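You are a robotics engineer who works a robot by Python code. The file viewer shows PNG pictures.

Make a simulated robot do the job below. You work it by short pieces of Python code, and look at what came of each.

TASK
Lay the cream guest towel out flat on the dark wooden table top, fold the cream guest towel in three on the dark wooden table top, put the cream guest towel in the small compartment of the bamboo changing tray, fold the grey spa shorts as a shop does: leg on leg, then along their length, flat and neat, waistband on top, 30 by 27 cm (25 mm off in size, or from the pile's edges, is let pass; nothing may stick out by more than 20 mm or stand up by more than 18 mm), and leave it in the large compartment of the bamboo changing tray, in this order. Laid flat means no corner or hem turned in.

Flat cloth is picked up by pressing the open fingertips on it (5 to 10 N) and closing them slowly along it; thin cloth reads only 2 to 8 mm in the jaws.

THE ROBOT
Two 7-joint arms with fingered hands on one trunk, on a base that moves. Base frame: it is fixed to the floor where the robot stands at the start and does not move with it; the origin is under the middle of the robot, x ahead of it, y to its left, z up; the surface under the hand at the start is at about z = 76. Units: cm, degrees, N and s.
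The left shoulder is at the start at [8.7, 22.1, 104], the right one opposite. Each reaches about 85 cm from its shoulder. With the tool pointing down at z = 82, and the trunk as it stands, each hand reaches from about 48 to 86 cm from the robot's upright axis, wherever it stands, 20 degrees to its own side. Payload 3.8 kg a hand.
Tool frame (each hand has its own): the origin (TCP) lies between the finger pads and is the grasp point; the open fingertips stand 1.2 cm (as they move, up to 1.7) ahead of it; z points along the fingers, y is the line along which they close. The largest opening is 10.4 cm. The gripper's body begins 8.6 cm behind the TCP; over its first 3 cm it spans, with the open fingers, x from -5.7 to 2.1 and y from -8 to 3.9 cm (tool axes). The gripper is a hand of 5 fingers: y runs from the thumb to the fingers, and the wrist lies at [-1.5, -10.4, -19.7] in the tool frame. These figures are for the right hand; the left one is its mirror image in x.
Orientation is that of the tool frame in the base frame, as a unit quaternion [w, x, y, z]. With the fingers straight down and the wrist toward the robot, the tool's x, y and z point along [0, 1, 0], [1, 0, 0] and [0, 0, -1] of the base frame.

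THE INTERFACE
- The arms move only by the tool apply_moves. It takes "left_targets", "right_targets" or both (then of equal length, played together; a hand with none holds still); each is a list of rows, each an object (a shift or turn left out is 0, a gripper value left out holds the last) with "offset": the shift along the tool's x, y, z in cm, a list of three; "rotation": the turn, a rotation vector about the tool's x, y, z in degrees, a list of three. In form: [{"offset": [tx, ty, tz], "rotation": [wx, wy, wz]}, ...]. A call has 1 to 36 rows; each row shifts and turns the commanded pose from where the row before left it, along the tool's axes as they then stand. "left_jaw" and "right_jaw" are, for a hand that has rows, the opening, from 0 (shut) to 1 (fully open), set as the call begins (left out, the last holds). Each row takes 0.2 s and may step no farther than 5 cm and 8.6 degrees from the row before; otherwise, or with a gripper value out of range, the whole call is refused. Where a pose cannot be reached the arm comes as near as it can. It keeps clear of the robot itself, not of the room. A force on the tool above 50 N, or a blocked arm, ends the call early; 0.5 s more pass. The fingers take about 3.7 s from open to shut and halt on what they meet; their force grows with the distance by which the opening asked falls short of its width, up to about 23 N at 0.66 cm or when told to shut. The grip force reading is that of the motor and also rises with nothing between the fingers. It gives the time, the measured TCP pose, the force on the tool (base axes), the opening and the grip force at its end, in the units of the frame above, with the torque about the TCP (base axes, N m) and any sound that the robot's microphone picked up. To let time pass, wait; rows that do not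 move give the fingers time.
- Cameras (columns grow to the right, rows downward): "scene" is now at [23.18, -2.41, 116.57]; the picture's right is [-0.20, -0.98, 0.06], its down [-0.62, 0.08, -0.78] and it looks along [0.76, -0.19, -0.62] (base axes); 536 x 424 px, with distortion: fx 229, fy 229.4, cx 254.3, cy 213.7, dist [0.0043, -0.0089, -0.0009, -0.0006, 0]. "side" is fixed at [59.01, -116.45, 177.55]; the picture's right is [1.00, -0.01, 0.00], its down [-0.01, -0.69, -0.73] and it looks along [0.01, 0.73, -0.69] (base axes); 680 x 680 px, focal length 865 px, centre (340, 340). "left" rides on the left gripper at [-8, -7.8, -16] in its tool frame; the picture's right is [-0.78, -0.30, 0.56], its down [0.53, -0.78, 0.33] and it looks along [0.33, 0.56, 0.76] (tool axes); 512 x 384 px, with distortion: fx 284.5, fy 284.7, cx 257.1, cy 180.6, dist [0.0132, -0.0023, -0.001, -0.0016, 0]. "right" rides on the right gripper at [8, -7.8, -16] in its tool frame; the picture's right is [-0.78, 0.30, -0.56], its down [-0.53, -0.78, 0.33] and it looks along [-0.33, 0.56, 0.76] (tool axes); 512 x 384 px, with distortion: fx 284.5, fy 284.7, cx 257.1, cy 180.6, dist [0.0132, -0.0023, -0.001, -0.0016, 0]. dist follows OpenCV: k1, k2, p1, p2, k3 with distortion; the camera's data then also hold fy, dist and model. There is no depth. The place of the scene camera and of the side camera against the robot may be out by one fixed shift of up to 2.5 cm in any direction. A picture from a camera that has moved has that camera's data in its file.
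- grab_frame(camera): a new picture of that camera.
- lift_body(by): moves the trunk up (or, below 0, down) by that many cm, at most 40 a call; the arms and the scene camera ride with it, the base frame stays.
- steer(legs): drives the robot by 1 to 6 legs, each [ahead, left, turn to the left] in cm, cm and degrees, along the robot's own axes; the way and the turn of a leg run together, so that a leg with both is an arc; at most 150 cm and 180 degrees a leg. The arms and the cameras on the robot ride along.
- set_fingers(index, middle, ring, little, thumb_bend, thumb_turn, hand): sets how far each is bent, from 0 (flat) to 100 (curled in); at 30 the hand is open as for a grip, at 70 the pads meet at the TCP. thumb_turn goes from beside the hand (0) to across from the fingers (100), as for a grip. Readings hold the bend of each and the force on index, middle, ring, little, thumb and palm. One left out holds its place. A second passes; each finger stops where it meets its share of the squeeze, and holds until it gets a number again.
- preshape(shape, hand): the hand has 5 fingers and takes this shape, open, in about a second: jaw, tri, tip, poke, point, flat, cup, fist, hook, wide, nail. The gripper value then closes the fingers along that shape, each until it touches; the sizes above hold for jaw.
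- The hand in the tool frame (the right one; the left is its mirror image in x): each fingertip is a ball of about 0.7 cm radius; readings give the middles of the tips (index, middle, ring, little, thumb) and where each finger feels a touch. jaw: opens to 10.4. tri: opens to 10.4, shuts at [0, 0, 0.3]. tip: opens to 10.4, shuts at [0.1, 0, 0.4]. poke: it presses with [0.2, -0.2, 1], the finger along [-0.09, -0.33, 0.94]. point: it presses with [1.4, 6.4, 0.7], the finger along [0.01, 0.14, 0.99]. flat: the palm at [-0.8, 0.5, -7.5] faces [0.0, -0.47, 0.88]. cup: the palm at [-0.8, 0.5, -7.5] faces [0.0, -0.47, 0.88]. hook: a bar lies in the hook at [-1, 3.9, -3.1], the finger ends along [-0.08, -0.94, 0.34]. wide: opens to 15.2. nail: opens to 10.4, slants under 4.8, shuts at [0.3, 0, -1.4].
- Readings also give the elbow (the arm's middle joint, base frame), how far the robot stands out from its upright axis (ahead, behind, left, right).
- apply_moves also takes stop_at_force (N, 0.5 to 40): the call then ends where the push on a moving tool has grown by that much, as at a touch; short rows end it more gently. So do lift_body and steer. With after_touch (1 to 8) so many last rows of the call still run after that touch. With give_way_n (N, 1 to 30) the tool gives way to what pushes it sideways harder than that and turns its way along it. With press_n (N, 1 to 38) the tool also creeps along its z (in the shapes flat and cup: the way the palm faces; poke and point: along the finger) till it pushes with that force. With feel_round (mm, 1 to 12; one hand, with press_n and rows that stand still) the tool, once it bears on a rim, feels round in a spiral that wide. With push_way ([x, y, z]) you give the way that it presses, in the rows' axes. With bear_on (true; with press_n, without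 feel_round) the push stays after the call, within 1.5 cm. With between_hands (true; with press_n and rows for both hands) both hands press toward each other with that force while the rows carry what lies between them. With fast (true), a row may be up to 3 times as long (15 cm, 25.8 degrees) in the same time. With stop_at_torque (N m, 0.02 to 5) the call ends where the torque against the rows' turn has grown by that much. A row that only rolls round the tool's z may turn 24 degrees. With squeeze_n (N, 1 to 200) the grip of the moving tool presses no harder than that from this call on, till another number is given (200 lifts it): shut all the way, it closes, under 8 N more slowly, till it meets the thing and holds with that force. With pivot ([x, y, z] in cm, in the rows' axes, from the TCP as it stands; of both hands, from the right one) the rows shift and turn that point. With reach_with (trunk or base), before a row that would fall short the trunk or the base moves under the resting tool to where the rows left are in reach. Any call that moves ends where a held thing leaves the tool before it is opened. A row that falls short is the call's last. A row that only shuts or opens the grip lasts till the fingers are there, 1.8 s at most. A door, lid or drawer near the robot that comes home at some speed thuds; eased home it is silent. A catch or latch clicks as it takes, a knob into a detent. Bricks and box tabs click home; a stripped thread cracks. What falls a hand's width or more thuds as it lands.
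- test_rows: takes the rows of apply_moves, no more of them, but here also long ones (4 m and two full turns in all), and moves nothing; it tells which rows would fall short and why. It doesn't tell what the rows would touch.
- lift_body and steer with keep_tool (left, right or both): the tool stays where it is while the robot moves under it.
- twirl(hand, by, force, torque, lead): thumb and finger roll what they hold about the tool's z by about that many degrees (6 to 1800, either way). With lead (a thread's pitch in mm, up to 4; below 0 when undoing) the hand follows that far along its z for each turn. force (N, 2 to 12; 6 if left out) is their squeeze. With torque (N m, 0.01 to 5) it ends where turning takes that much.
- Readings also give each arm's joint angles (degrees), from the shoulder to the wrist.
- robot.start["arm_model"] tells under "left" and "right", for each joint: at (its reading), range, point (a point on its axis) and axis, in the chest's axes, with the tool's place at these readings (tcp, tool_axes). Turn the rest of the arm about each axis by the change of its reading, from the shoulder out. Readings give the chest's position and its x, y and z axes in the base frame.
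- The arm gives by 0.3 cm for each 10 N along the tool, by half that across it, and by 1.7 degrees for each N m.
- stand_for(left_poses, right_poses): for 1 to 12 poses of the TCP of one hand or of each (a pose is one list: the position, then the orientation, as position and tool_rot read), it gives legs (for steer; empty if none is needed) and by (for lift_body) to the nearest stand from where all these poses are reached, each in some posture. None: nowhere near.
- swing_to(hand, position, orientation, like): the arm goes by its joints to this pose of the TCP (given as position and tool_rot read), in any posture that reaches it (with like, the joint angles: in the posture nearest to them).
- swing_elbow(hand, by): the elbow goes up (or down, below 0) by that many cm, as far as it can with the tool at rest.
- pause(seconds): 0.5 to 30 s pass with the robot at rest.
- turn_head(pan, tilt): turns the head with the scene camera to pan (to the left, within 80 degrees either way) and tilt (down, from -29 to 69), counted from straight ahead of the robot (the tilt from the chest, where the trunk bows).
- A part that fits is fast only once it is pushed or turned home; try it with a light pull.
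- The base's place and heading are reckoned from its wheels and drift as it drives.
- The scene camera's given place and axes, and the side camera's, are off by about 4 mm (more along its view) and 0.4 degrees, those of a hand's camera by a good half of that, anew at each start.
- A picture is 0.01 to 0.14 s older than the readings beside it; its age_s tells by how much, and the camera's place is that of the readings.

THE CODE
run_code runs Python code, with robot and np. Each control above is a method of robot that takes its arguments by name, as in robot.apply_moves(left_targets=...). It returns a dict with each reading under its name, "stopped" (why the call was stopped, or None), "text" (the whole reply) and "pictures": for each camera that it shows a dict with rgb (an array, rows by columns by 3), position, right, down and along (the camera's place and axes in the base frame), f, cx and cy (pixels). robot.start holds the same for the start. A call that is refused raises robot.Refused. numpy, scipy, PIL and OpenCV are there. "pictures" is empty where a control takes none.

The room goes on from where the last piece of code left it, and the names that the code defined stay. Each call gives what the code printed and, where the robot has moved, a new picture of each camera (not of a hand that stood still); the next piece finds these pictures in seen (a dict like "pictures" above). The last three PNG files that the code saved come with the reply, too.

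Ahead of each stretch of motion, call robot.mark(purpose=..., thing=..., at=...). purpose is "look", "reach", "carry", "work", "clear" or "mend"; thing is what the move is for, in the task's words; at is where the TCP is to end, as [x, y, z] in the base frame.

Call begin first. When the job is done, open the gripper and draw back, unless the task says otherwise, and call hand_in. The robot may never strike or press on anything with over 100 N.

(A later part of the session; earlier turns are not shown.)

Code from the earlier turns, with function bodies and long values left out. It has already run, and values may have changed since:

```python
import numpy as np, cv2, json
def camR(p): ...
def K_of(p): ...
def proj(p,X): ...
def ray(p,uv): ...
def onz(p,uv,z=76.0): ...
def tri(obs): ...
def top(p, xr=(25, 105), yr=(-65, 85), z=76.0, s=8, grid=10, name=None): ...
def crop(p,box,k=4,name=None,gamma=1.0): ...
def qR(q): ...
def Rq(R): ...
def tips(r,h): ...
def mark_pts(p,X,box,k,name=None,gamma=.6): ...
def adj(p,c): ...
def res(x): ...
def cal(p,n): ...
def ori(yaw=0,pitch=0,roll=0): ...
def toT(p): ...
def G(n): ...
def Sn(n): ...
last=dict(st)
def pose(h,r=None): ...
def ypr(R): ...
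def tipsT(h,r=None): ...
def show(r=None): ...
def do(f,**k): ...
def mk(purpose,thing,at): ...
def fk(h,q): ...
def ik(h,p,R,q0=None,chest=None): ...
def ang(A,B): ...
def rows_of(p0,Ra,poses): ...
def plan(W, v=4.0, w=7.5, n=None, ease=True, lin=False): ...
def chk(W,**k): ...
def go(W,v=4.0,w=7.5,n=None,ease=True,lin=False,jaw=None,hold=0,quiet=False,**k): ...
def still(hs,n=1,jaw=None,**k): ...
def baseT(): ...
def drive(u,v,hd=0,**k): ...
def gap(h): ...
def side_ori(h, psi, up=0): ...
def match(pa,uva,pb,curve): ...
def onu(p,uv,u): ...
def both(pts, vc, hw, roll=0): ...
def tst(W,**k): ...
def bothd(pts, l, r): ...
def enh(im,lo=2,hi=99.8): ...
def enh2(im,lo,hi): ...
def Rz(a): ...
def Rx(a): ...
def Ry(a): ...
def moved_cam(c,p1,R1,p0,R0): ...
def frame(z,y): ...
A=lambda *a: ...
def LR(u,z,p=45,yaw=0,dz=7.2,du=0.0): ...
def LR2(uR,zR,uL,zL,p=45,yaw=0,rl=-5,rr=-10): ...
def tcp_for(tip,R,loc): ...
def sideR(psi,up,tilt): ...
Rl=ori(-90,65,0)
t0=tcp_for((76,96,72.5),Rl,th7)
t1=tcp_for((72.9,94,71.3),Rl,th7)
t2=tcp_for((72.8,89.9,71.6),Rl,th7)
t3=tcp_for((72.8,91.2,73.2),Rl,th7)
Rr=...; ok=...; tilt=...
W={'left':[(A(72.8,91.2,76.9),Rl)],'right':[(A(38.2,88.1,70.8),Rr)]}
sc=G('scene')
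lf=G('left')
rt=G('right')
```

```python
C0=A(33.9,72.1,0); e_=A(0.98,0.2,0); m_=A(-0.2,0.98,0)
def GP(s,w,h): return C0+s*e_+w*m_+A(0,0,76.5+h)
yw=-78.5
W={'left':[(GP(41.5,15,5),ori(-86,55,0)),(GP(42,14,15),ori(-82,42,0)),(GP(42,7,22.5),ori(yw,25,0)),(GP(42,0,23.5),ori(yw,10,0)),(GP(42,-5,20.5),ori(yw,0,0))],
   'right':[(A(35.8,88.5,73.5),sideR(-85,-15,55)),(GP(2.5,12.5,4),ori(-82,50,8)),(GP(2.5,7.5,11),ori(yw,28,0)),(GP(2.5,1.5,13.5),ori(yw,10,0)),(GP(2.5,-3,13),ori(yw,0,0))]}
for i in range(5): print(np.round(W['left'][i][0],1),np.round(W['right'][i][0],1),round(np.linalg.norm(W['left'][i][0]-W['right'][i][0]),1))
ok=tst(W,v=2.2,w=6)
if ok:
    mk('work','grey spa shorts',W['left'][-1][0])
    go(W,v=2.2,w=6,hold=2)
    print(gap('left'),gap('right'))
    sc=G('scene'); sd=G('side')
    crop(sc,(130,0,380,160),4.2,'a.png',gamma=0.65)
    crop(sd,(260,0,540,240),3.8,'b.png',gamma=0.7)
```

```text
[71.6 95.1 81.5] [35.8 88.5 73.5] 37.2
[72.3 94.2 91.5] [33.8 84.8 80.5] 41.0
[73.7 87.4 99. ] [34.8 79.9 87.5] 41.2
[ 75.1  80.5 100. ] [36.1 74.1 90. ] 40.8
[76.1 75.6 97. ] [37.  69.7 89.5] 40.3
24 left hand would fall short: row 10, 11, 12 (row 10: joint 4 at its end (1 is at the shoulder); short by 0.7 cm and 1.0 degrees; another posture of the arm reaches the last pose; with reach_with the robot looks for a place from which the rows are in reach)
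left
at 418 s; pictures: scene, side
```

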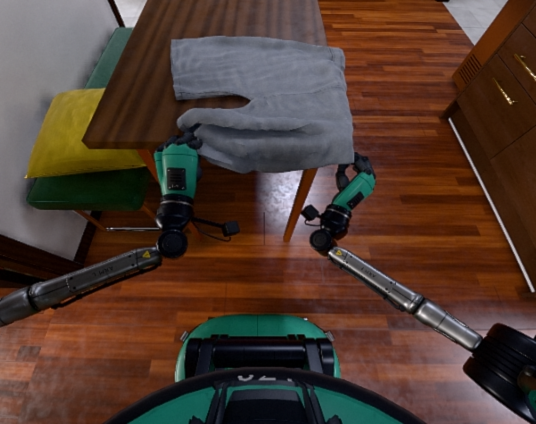

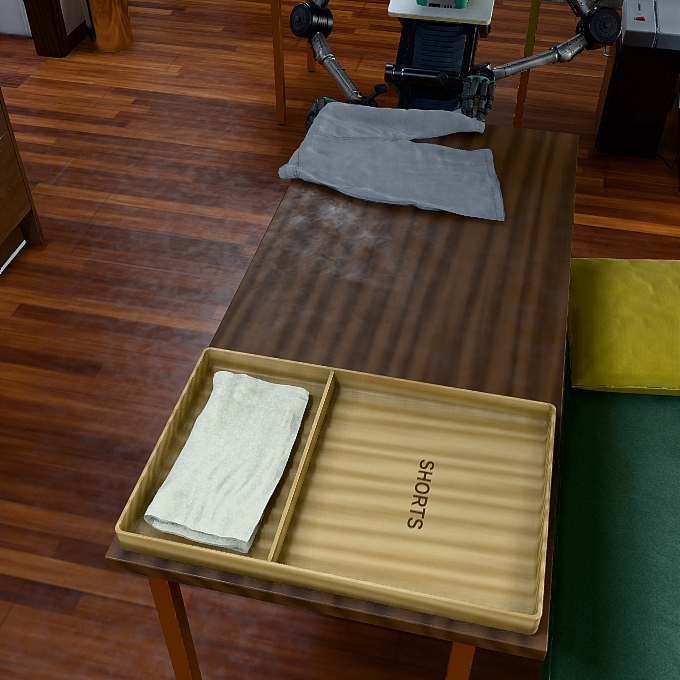

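```python
W['left']=[(GP(41.7,13,5),ori(-86,52,0)),(GP(42,10.5,14.5),ori(-82,35,0)),(GP(42,5,22.5),ori(yw,20,0)),(GP(42,0,23.8),ori(yw,8,0)),(GP(42,-5,20.8),ori(yw,0,0))]
for i in range(5): print(round(np.linalg.norm(W['left'][i][0]-W['right'][i][0]),1))
ok=tst(W,v=2.2,w=6)
if ok:
    mk('work','grey spa shorts',W['left'][-1][0])
    go(W,v=2.2,w=6,hold=2)
    print(gap('left'),gap('right'))
    sc=G('scene'); sd=G('side')
    crop(sc,(130,0,380,160),4.2,'a.png',gamma=0.65)
    crop(sd,(260,0,540,240),3.8,'b.png',gamma=0.7)
```

```text
37.5
40.9
41.2
40.9
40.3
23 every row is in reach
left 
t 423.2 stopped None base [91.11, 127.01, -102.5] chest [ 59.08 140.01 105.18]
  left [75.98 75.52 97.29] ypr [-78.45   0.11   0.12] F [-0.89  0.3  -0.5 ] open 0.0 grip 23.5 ff [0.0, 0.0, 0.1, 0.1, 0.0, 0.0] q [85.9, 15.2, -31.3, 76.5, 22.8, -102.0, 32.9]
  right [36.99 69.68 89.51] ypr [-78.68   0.    -0.11] F [ 0.58  0.14 -0.5 ] open 0.0 grip 22.5 ff [0.0, 0.0, 0.0, 0.1, 0.0, 0.0] q [97.2, 34.1, -63.5, 60.8, 64.7, -68.9, 12.8]
  err {'left': [-0.08, -0.08, -0.01], 'right': [0.04, 0.02, 0.01]}
[1.62 1.47 1.19] [1.21 0.69 0.66]
at 424 s; pictures: scene, right, left, side, a.png, b.png
```

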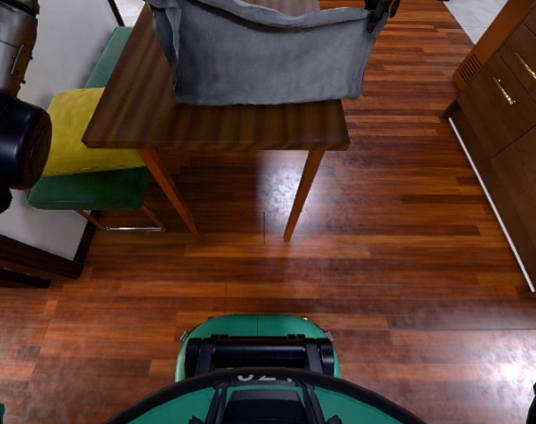

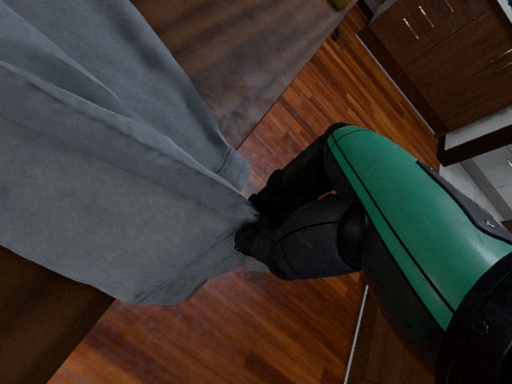

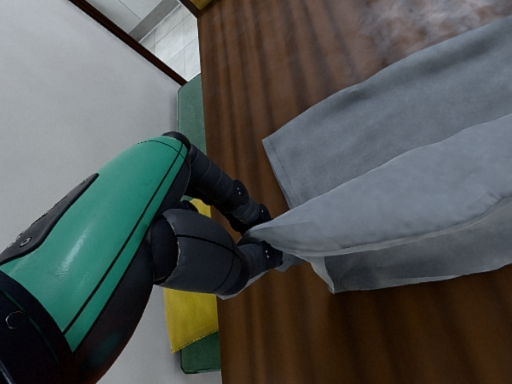

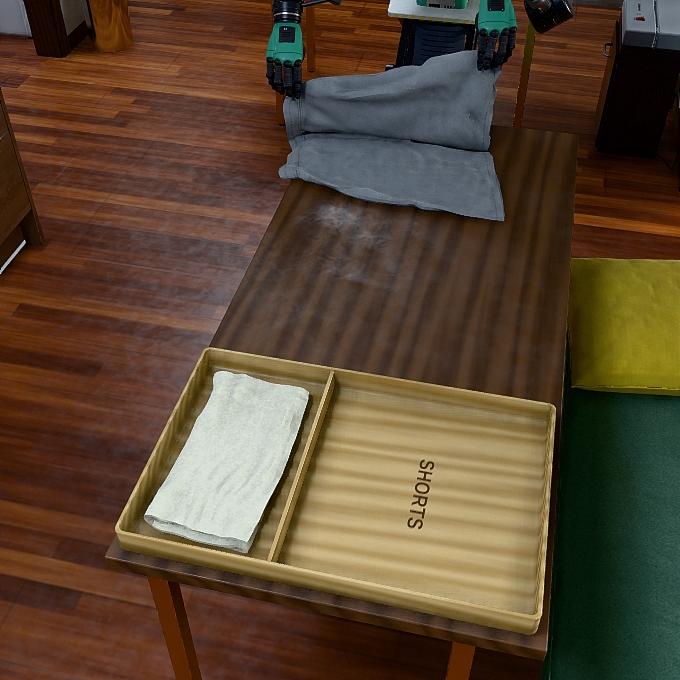

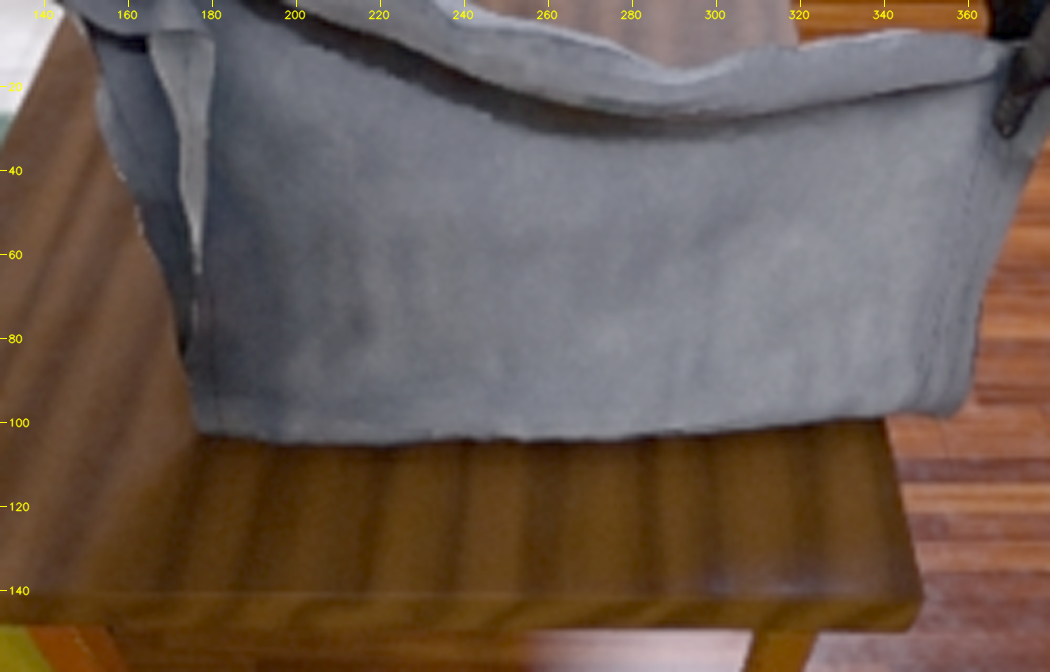

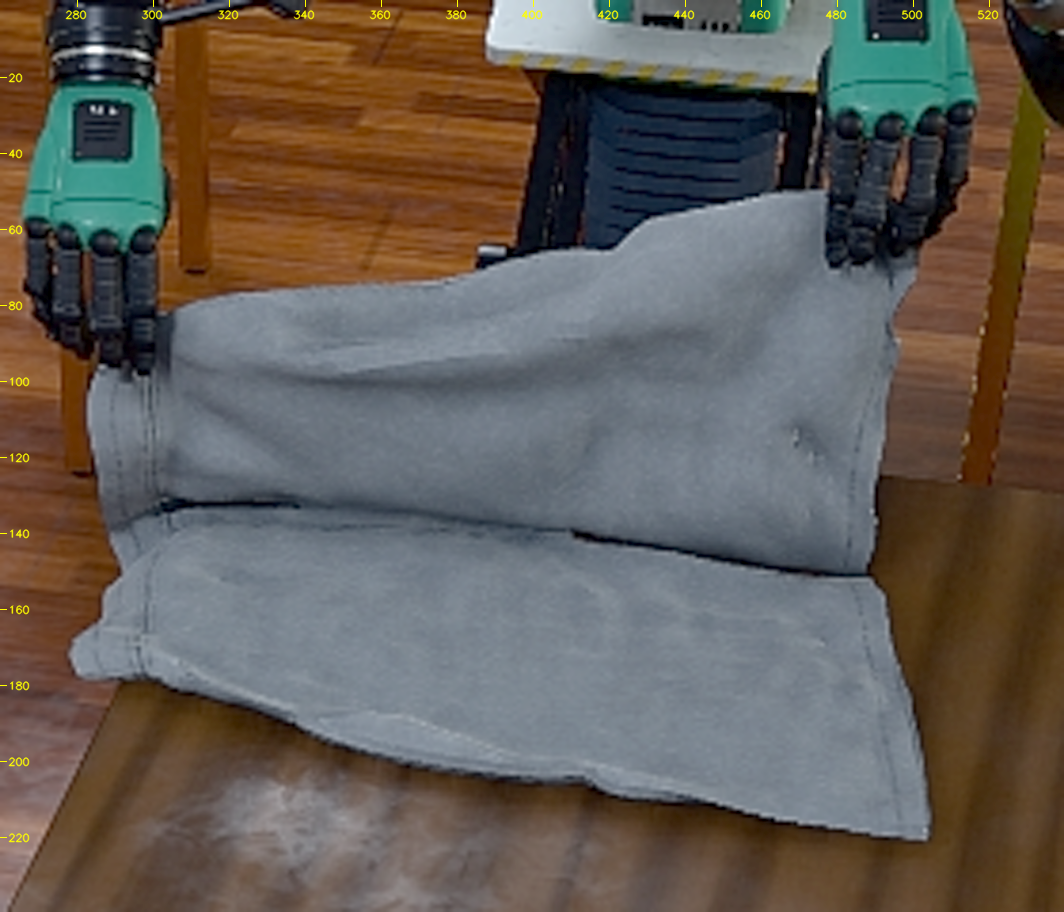

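```python
W={'left':[(GP(42.4,-9,17.5),ori(yw,-8,0))],'right':[(GP(2.3,-5.5,11.8),ori(yw,-8,0))]}
mk('work','grey spa shorts',W['left'][-1][0])
if tst(W,v=2,w=6): go(W,v=2,w=6,quiet=True)
do(robot.steer,legs=[[21,0,0]],keep_tool='both')
print(last['stopped']); show()
do(robot.turn_head,pan=0,tilt=42)
W={'left':[(GP(42.5,-15,12.5),ori(yw,-18,0)),(GP(42.5,-21.5,7.0),ori(yw,-28,0))],
   'right':[(GP(2.2,-8.5,9.3),ori(yw,-18,0)),(GP(2.0,-11.5,6.0),ori(yw,-28,0))]}
for i in range(2): print(round(np.linalg.norm(W['left'][i][0]-W['right'][i][0]),1))
ok=tst(W,v=1.6,w=5)
if ok:
    mk('work','grey spa shorts',W['left'][-1][0])
    go(W,v=1.6,w=5,hold=2)
    print(gap('left'),gap('right'))
    sc=G('scene'); sd=G('side')
    crop(sc,(110,90,410,290),3.5,'a.png',gamma=0.65)
    crop(sd,(260,60,540,240),3.8,'b.png',gamma=0.7)
```

```text
5 every row is in reach
left 
None
t 430.1 stopped None base [86.62, 106.08, -102.6] chest [ 59.59 118.76 105.21]
  left [77.31 71.44 93.98] ypr [-78.68  -8.26   0.07] F [-0.29  0.34 -0.5 ] open 0.0 grip 22.9 ff [0.1, 0.1, 0.0, 0.1, 0.0, 0.1] q [78.3, 40.2, -39.0, 116.0, 52.3, -115.4, 58.1]
  right [37.31 66.92 88.27] ypr [-78.56  -8.03   0.09] F [ 0.97  0.23 -0.1 ] open 0.0 grip 22.4 ff [0.1, 0.0, 0.2, 0.0, 0.1, 0.2] q [88.3, 60.7, -60.9, 108.8, 70.1, -81.6, 33.8]
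41.0
41.7
13 every row is in reach
left 
t 434.4 stopped None base [86.62, 106.09, -102.6] chest [ 59.59 118.8  105.23]
  left [79.82 59.6  83.44] ypr [-78.74 -28.13   0.03] F [-1.11  0.76 -0.9 ] open 0.0 grip 23.0 ff [0.1, 0.0, 0.1, 0.0, 0.1, 0.1] q [88.5, 28.2, -55.4, 65.1, 58.6, -99.2, 37.7]
  right [38.18 61.32 82.47] ypr [-78.61 -28.02   0.06] F [2.62 0.22 0.3 ] open 0.0 grip 23.1 ff [0.1, 0.0, 0.0, 0.0, 0.0, 0.1] q [92.4, 37.7, -67.1, 71.9, 72.2, -92.0, 19.9]
  err {'left': [-0.03, 0.07, -0.06], 'right': [0.02, 0.09, -0.03]}
[1.62 1.47 1.19] [1.21 0.69 0.66]
at 435 s; pictures: scene, right, left, side, a.png, b.png
```

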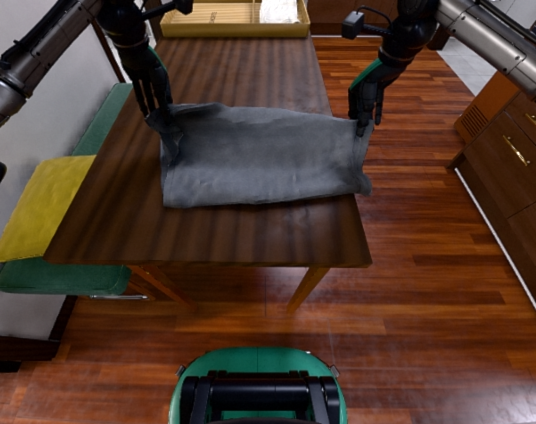

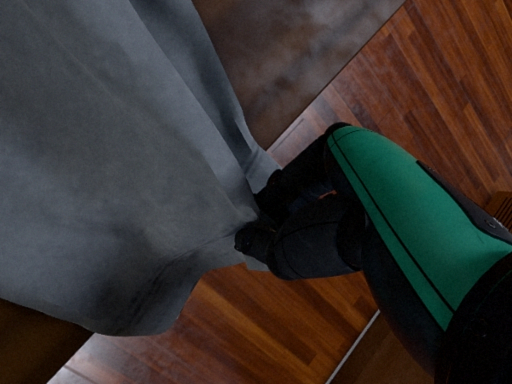

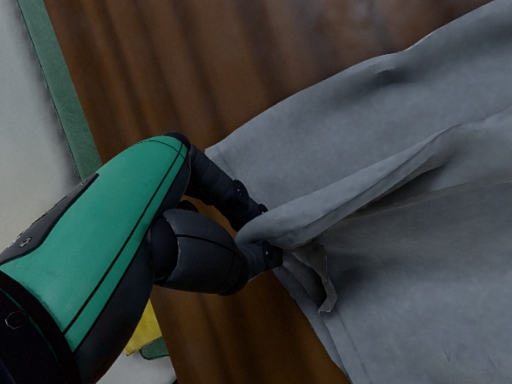

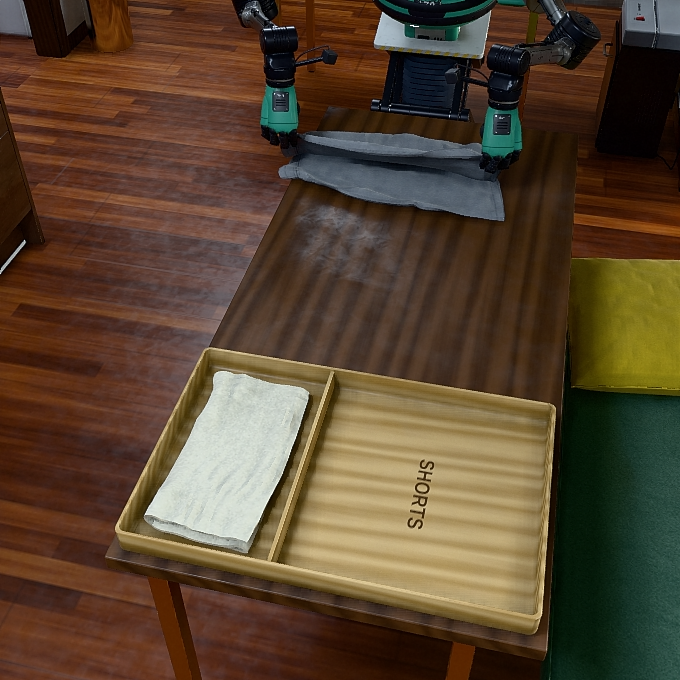

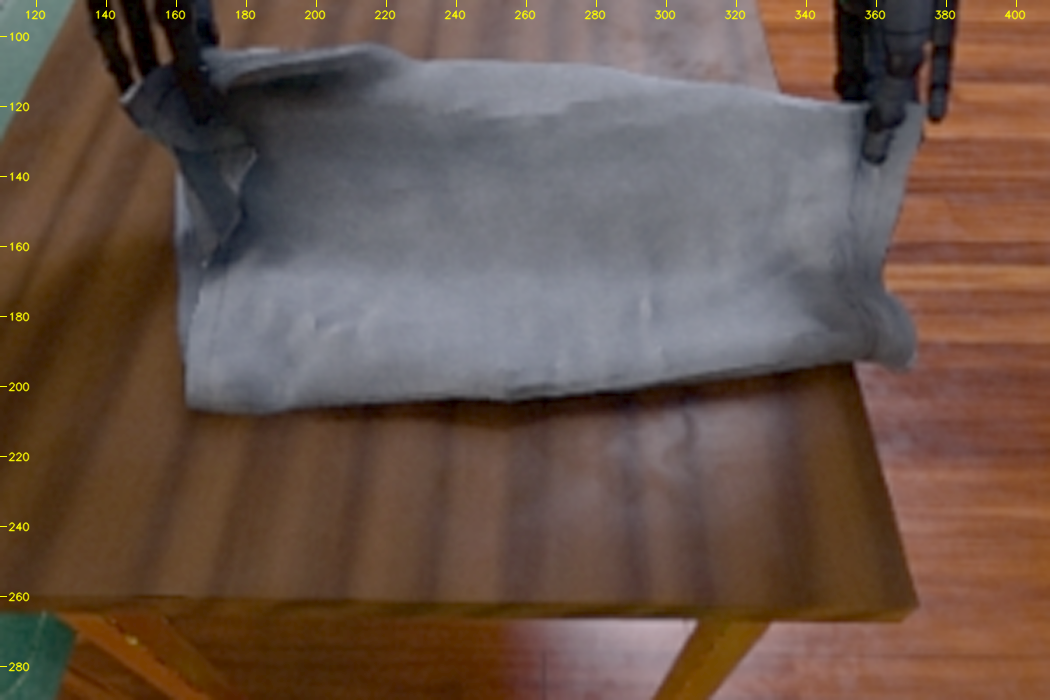

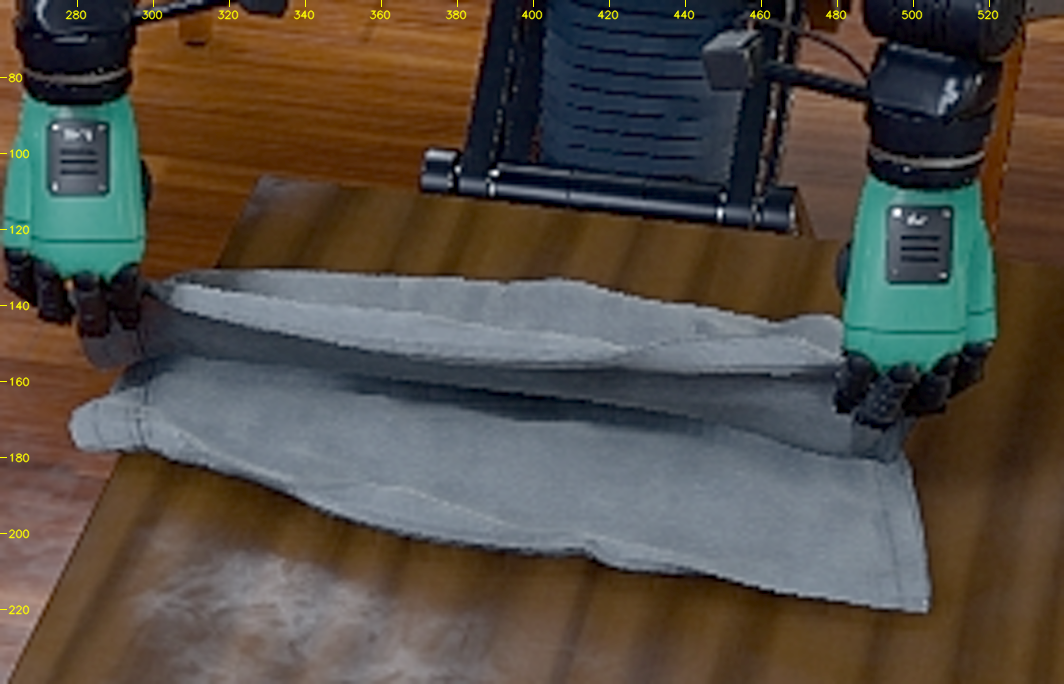

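```python
W={'left':[(GP(42.6,-25.5,3.6),ori(yw,-36,0))],'right':[(GP(2.1,-13.8,3.5),ori(yw,-36,0))]}
print(round(np.linalg.norm(W['left'][0][0]-W['right'][0][0]),1))
ok=tst(W,v=1.2,w=4)
if ok:
    mk('work','grey spa shorts',W['left'][-1][0])
    go(W,v=1.2,w=4,hold=2)
    print(gap('left'),gap('right'))
    sc=G('scene'); sd=G('side'); lf=G('left'); rt=G('right')
    crop(sc,(110,90,410,230),3.6,'a.png',gamma=0.65)
    crop(sd,(260,100,540,240),3.8,'b.png',gamma=0.7)
    crop(lf,(180,80,460,384),3,'c.png',gamma=0.7)
```

```text
42.2
7 every row is in reach
left 
t 437.0 stopped None base [86.62, 106.09, -102.6] chest [ 59.57 118.78 105.15]
  left [80.68 55.71 80.19] ypr [-78.12 -35.78   0.2 ] F [-1.37  1.42 -0.9 ] open 0.0 grip 23.2 ff [0.1, 0.1, 0.1, 0.1, 0.0, 0.0] q [101.2, 4.2, -55.1, 9.5, 54.7, -89.8, 14.5]
  right [38.73 58.95 79.99] ypr [-78.84 -35.99  -0.52] F [2.99 0.41 0.2 ] open 0.0 grip 23.2 ff [0.1, 0.0, 0.1, 0.1, 0.1, 0.0] q [95.2, 24.4, -69.7, 48.1, 71.6, -94.3, 10.5]
  err {'left': [-0.07, 0.08, 0.09], 'right': [0.01, -0.05, -0.01]}
[1.62 1.47 1.19] [1.3  0.78 0.75]
at 437 s; pictures: scene, right, left, side, a.png, b.png, c.png
```

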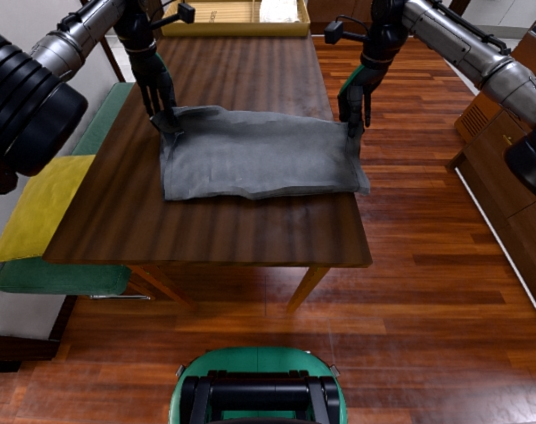

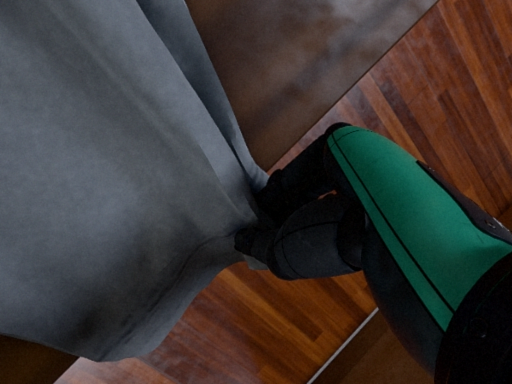

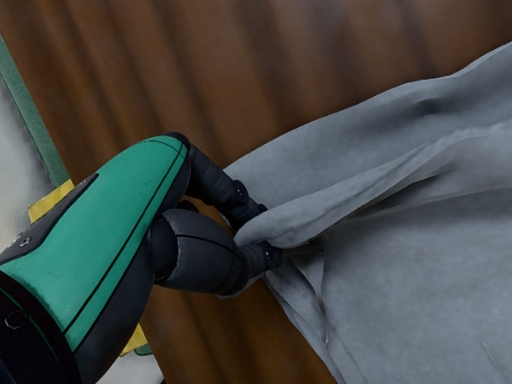

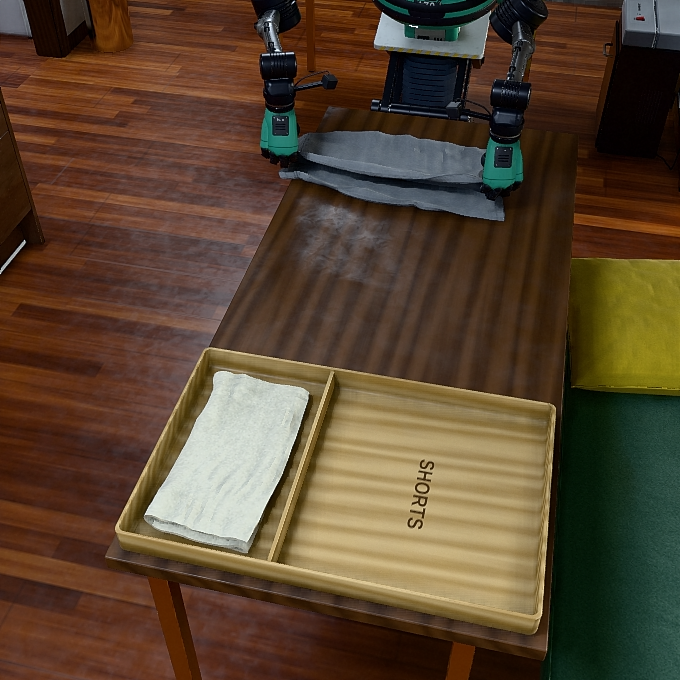

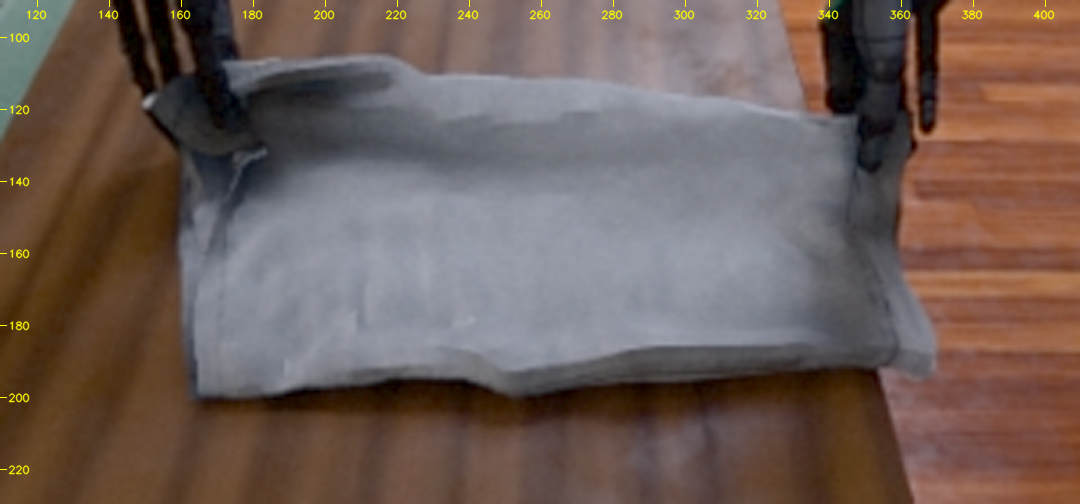

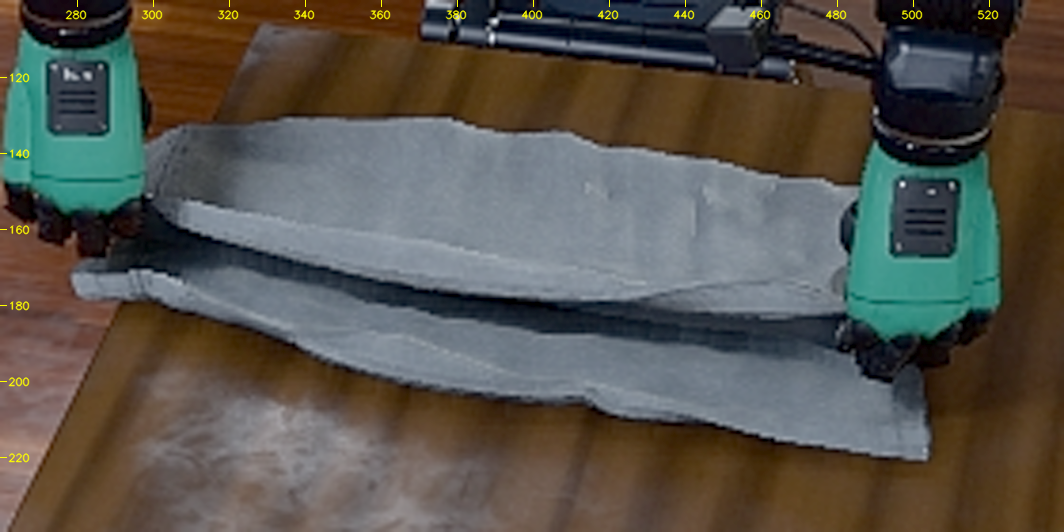

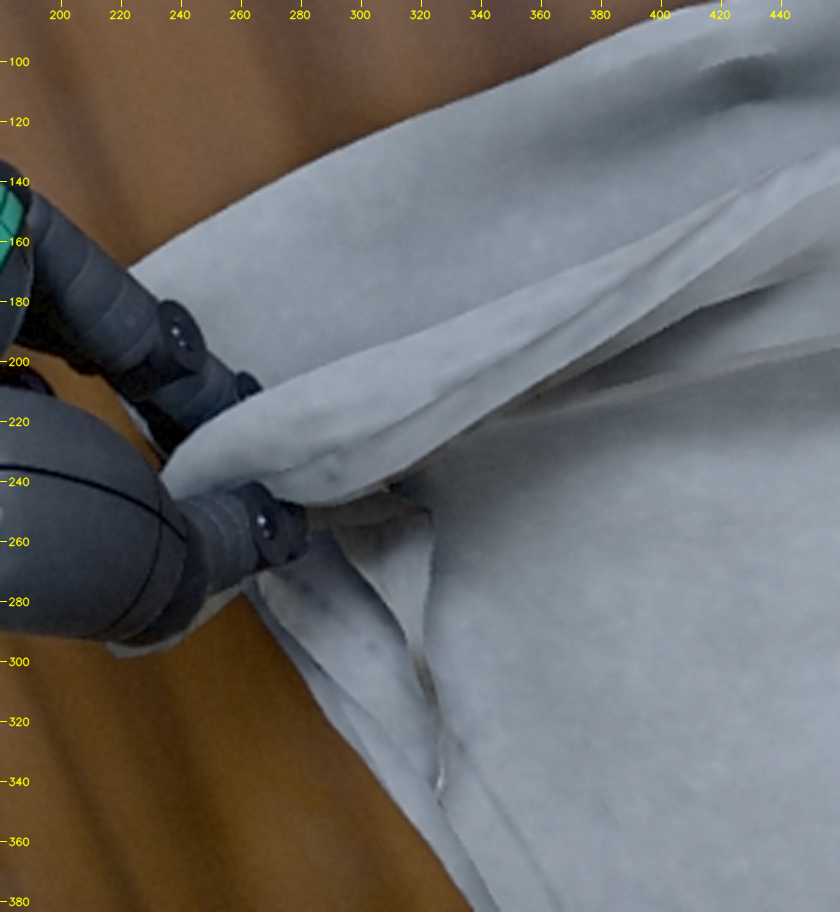

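```python
mk('clear','grey spa shorts',GP(42.6,-33,8))
W={'left':[(GP(42.6,-26.7,3.5),ori(yw,-25,0))],'right':[(GP(2.1,-15.0,3.3),ori(yw,-25,0))]}
if tst(W,n=5):
    go(W,n=5,jaw={'left':0.28,'right':0.28},quiet=True)
    W={'left':[(GP(42.8,-30,2.7),ori(yw,-10,0)),(GP(43,-33,2.6),ori(yw,2,0)),(GP(43.5,-33,9),ori(yw,15,0))],
       'right':[(GP(2.1,-18.3,2.4),ori(yw,-10,0)),(GP(2.1,-21.3,2.3),ori(yw,2,0)),(GP(1.5,-22,9),ori(yw,15,0))]}
    if tst(W,v=1.4,w=5):
        go(W,v=1.4,w=5,hold=2)
sc=G('scene'); sd=G('side'); lf=G('left'); rt=G('right')
top(sc,(25,95),(40,90),77.5,14,5,'a.png')
crop(sd,(260,100,540,240),3.8,'b.png',gamma=0.7)
crop(sc,(130,90,400,220),4,'c.png',gamma=0.65)
```

```text
5 every row is in reach
left 
13 every row is in reach
left 
t 441.5 stopped None base [86.62, 106.09, -102.6] chest [ 59.58 118.8  105.19]
  left [83.21 48.41 85.44] ypr [-78.34  15.06  -0.1 ] F [-0.9  -0.11  0.1 ] open 2.93 grip 0.0 ff [0.0, 0.0, 0.1, 0.1, 0.0, 0.0] q [84.0, 37.1, -60.7, 78.8, 31.2, -65.5, 50.8]
  right [39.8  50.87 85.51] ypr [-78.32  14.95  -0.22] F [-0.05 -0.22 -0.3 ] open 2.93 grip 0.1 ff [0.0, 0.0, 0.0, 0.0, 0.1, 0.0] q [83.9, 46.3, -62.9, 86.4, 50.1, -52.9, 30.7]
  err {'left': [0.08, -0.05, -0.06], 'right': [0.03, 0.03, 0.01]}
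at 442 s; pictures: scene, right, left, side, a.png, b.png, c.png
```

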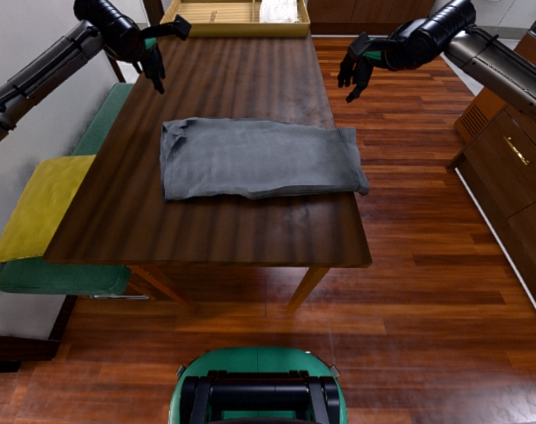

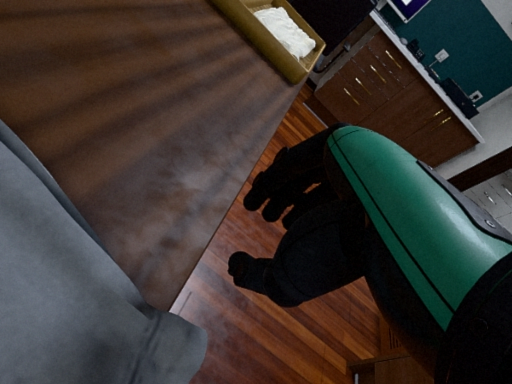

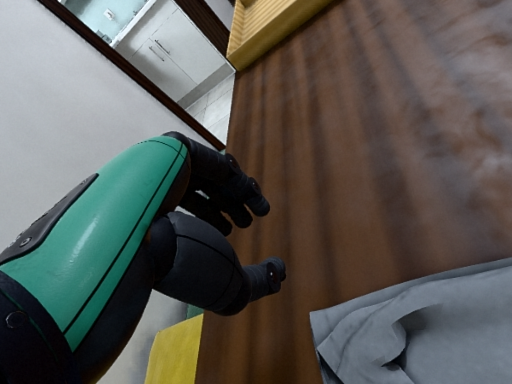

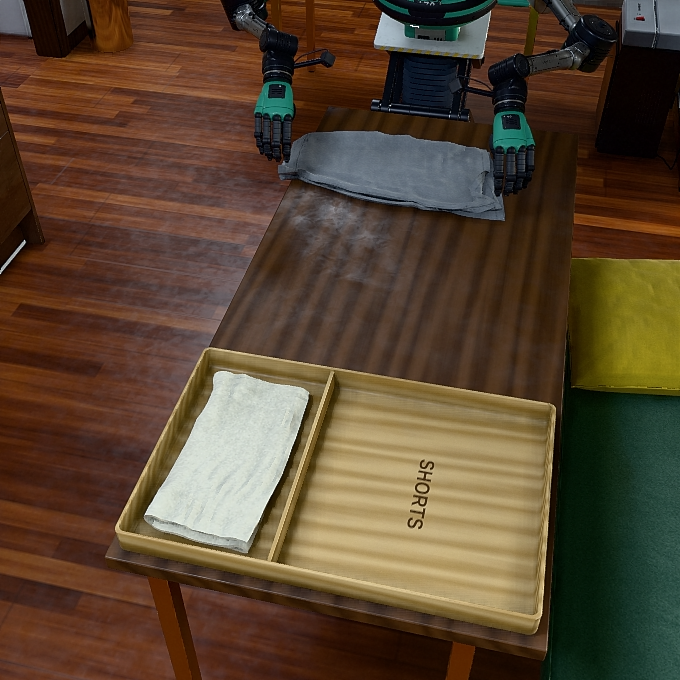

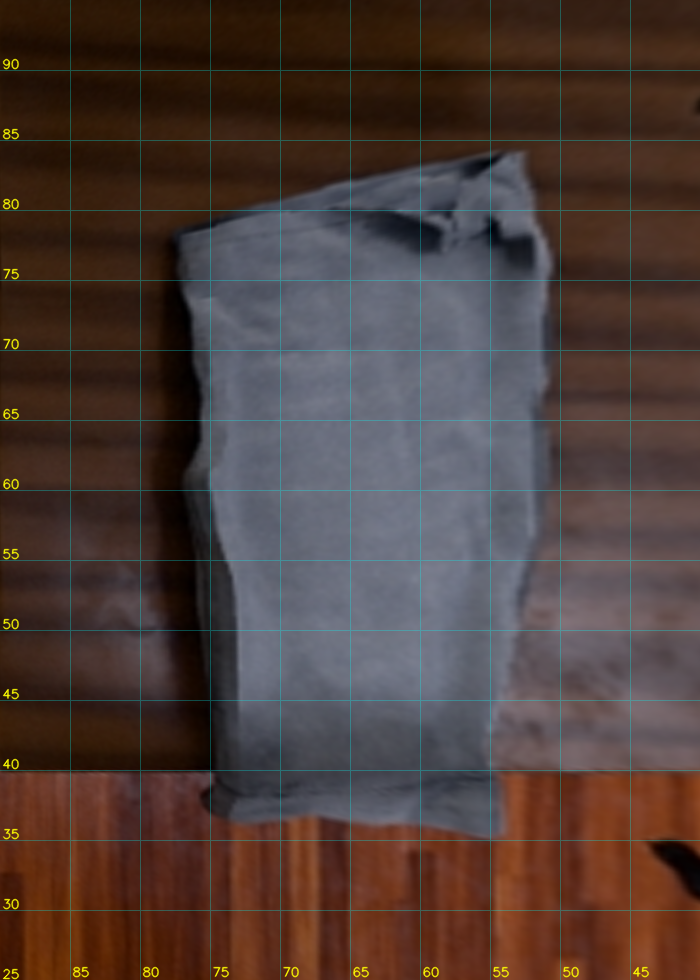

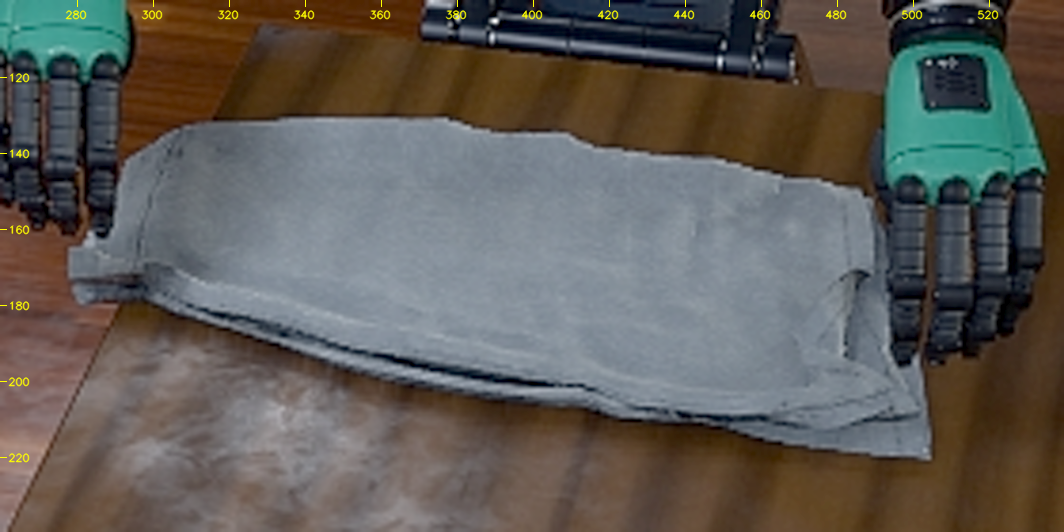

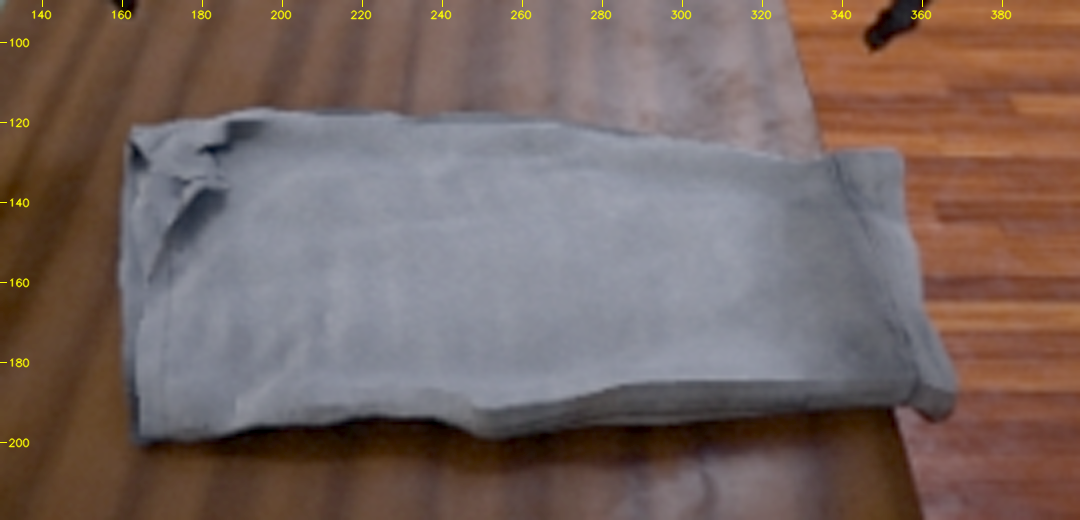

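```python
crop(lf,(290,260,480,384),5.5,'a.png',gamma=0.8)
crop(sd,(455,155,515,228),12,'b.png',gamma=0.8)
crop(sc,(152,110,205,170),14,'c.png',gamma=0.7)
print(tri([(sc,(186,135)),(lf,(396,362))]),tri([(sc,(182,128)),(lf,(400,322))]),tri([(sc,(163,122)),(lf,(310,312))]))
```

```text
(array([78.98, 54.62, 74.93]), [array([-2.1, -0.2]), array([ 7.7, -1.9])]) (array([79.03, 52.57, 75.48]), [array([ 2.6, -0. ]), array([-8.7,  3.4])]) (array([85.09, 50.79, 75.96]), [array([-0.3, -0.1]), array([ 0.9, -0.1])])
at 442 s; pictures: a.png, b.png, c.png
```

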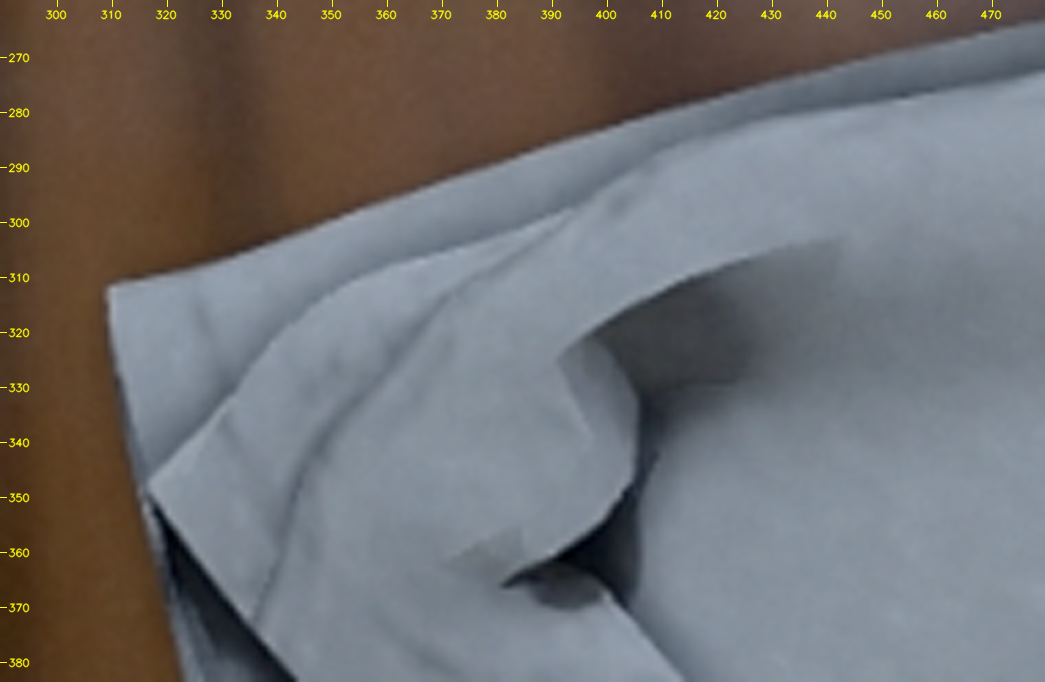

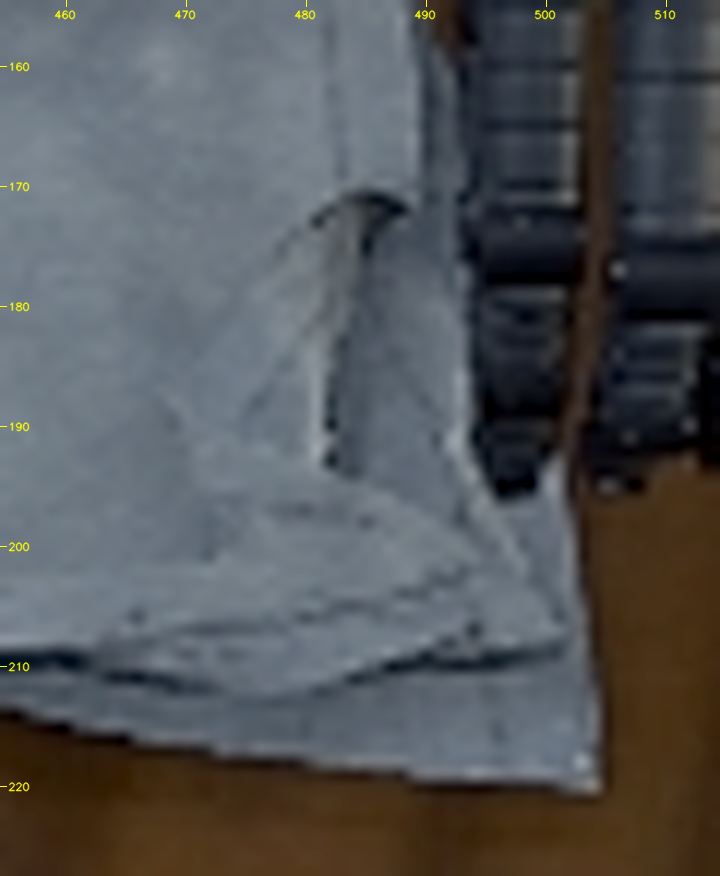

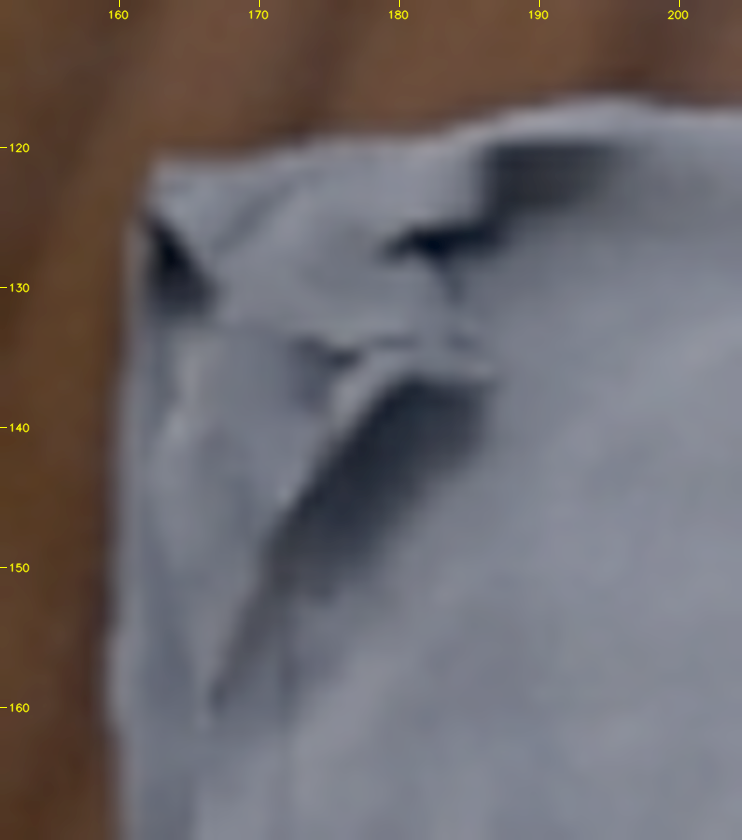

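```python
Rs=ori(-145,8,0)
W={'left':[(A(76,55,84.5),ori(-120,10,0)),(A(72,57.5,81),Rs),(A(73,57.6,78.5),Rs),(A(80,57.2,78.4),Rs),(A(86,56.5,78.3),Rs),(A(88,54,85),ori(-125,15,0))]}
ok=tst(W,v=1.7,w=7)
if ok:
    mk('mend','grey spa shorts',[86,56.5,78.3])
    go(W,v=1.7,w=7,hold=1,jaw={'left':0.05})
    sc=G('scene'); sd=G('side'); lf=G('left')
    crop(lf,(220,180,512,384),3.6,'a.png',gamma=0.8)
    crop(sd,(440,140,525,228),10,'b.png',gamma=0.8)
    crop(sc,(145,105,225,205),9,'c.png',gamma=0.7)
```

```text
26 every row is in reach
left 
t 447.1 stopped None base [86.62, 106.09, -102.6] chest [ 59.58 118.82 105.21]
  left [87.92 54.05 85.07] ypr [-125.18   14.65   -0.06] F [-1.02 -0.04  0.3 ] open 0.58 grip 0.0 ff [0.0, 0.1, 0.1, 0.0, 0.1, 0.1] q [77.4, 52.7, -51.3, 76.6, 89.5, -52.1, -24.9]
  right [39.83 50.87 85.51] ypr [-78.32  14.95  -0.22] F [-0.36  0.22  0.  ] open 2.93 grip 0.1 ff [0.0, 0.1, 0.1, 0.0, 0.0, 0.0] q [83.9, 46.3, -63.0, 86.4, 50.1, -52.9, 30.7]
  err {'left': [-0.08, 0.05, 0.07]}
at 447 s; pictures: scene, left, side, a.png, b.png, c.png
```

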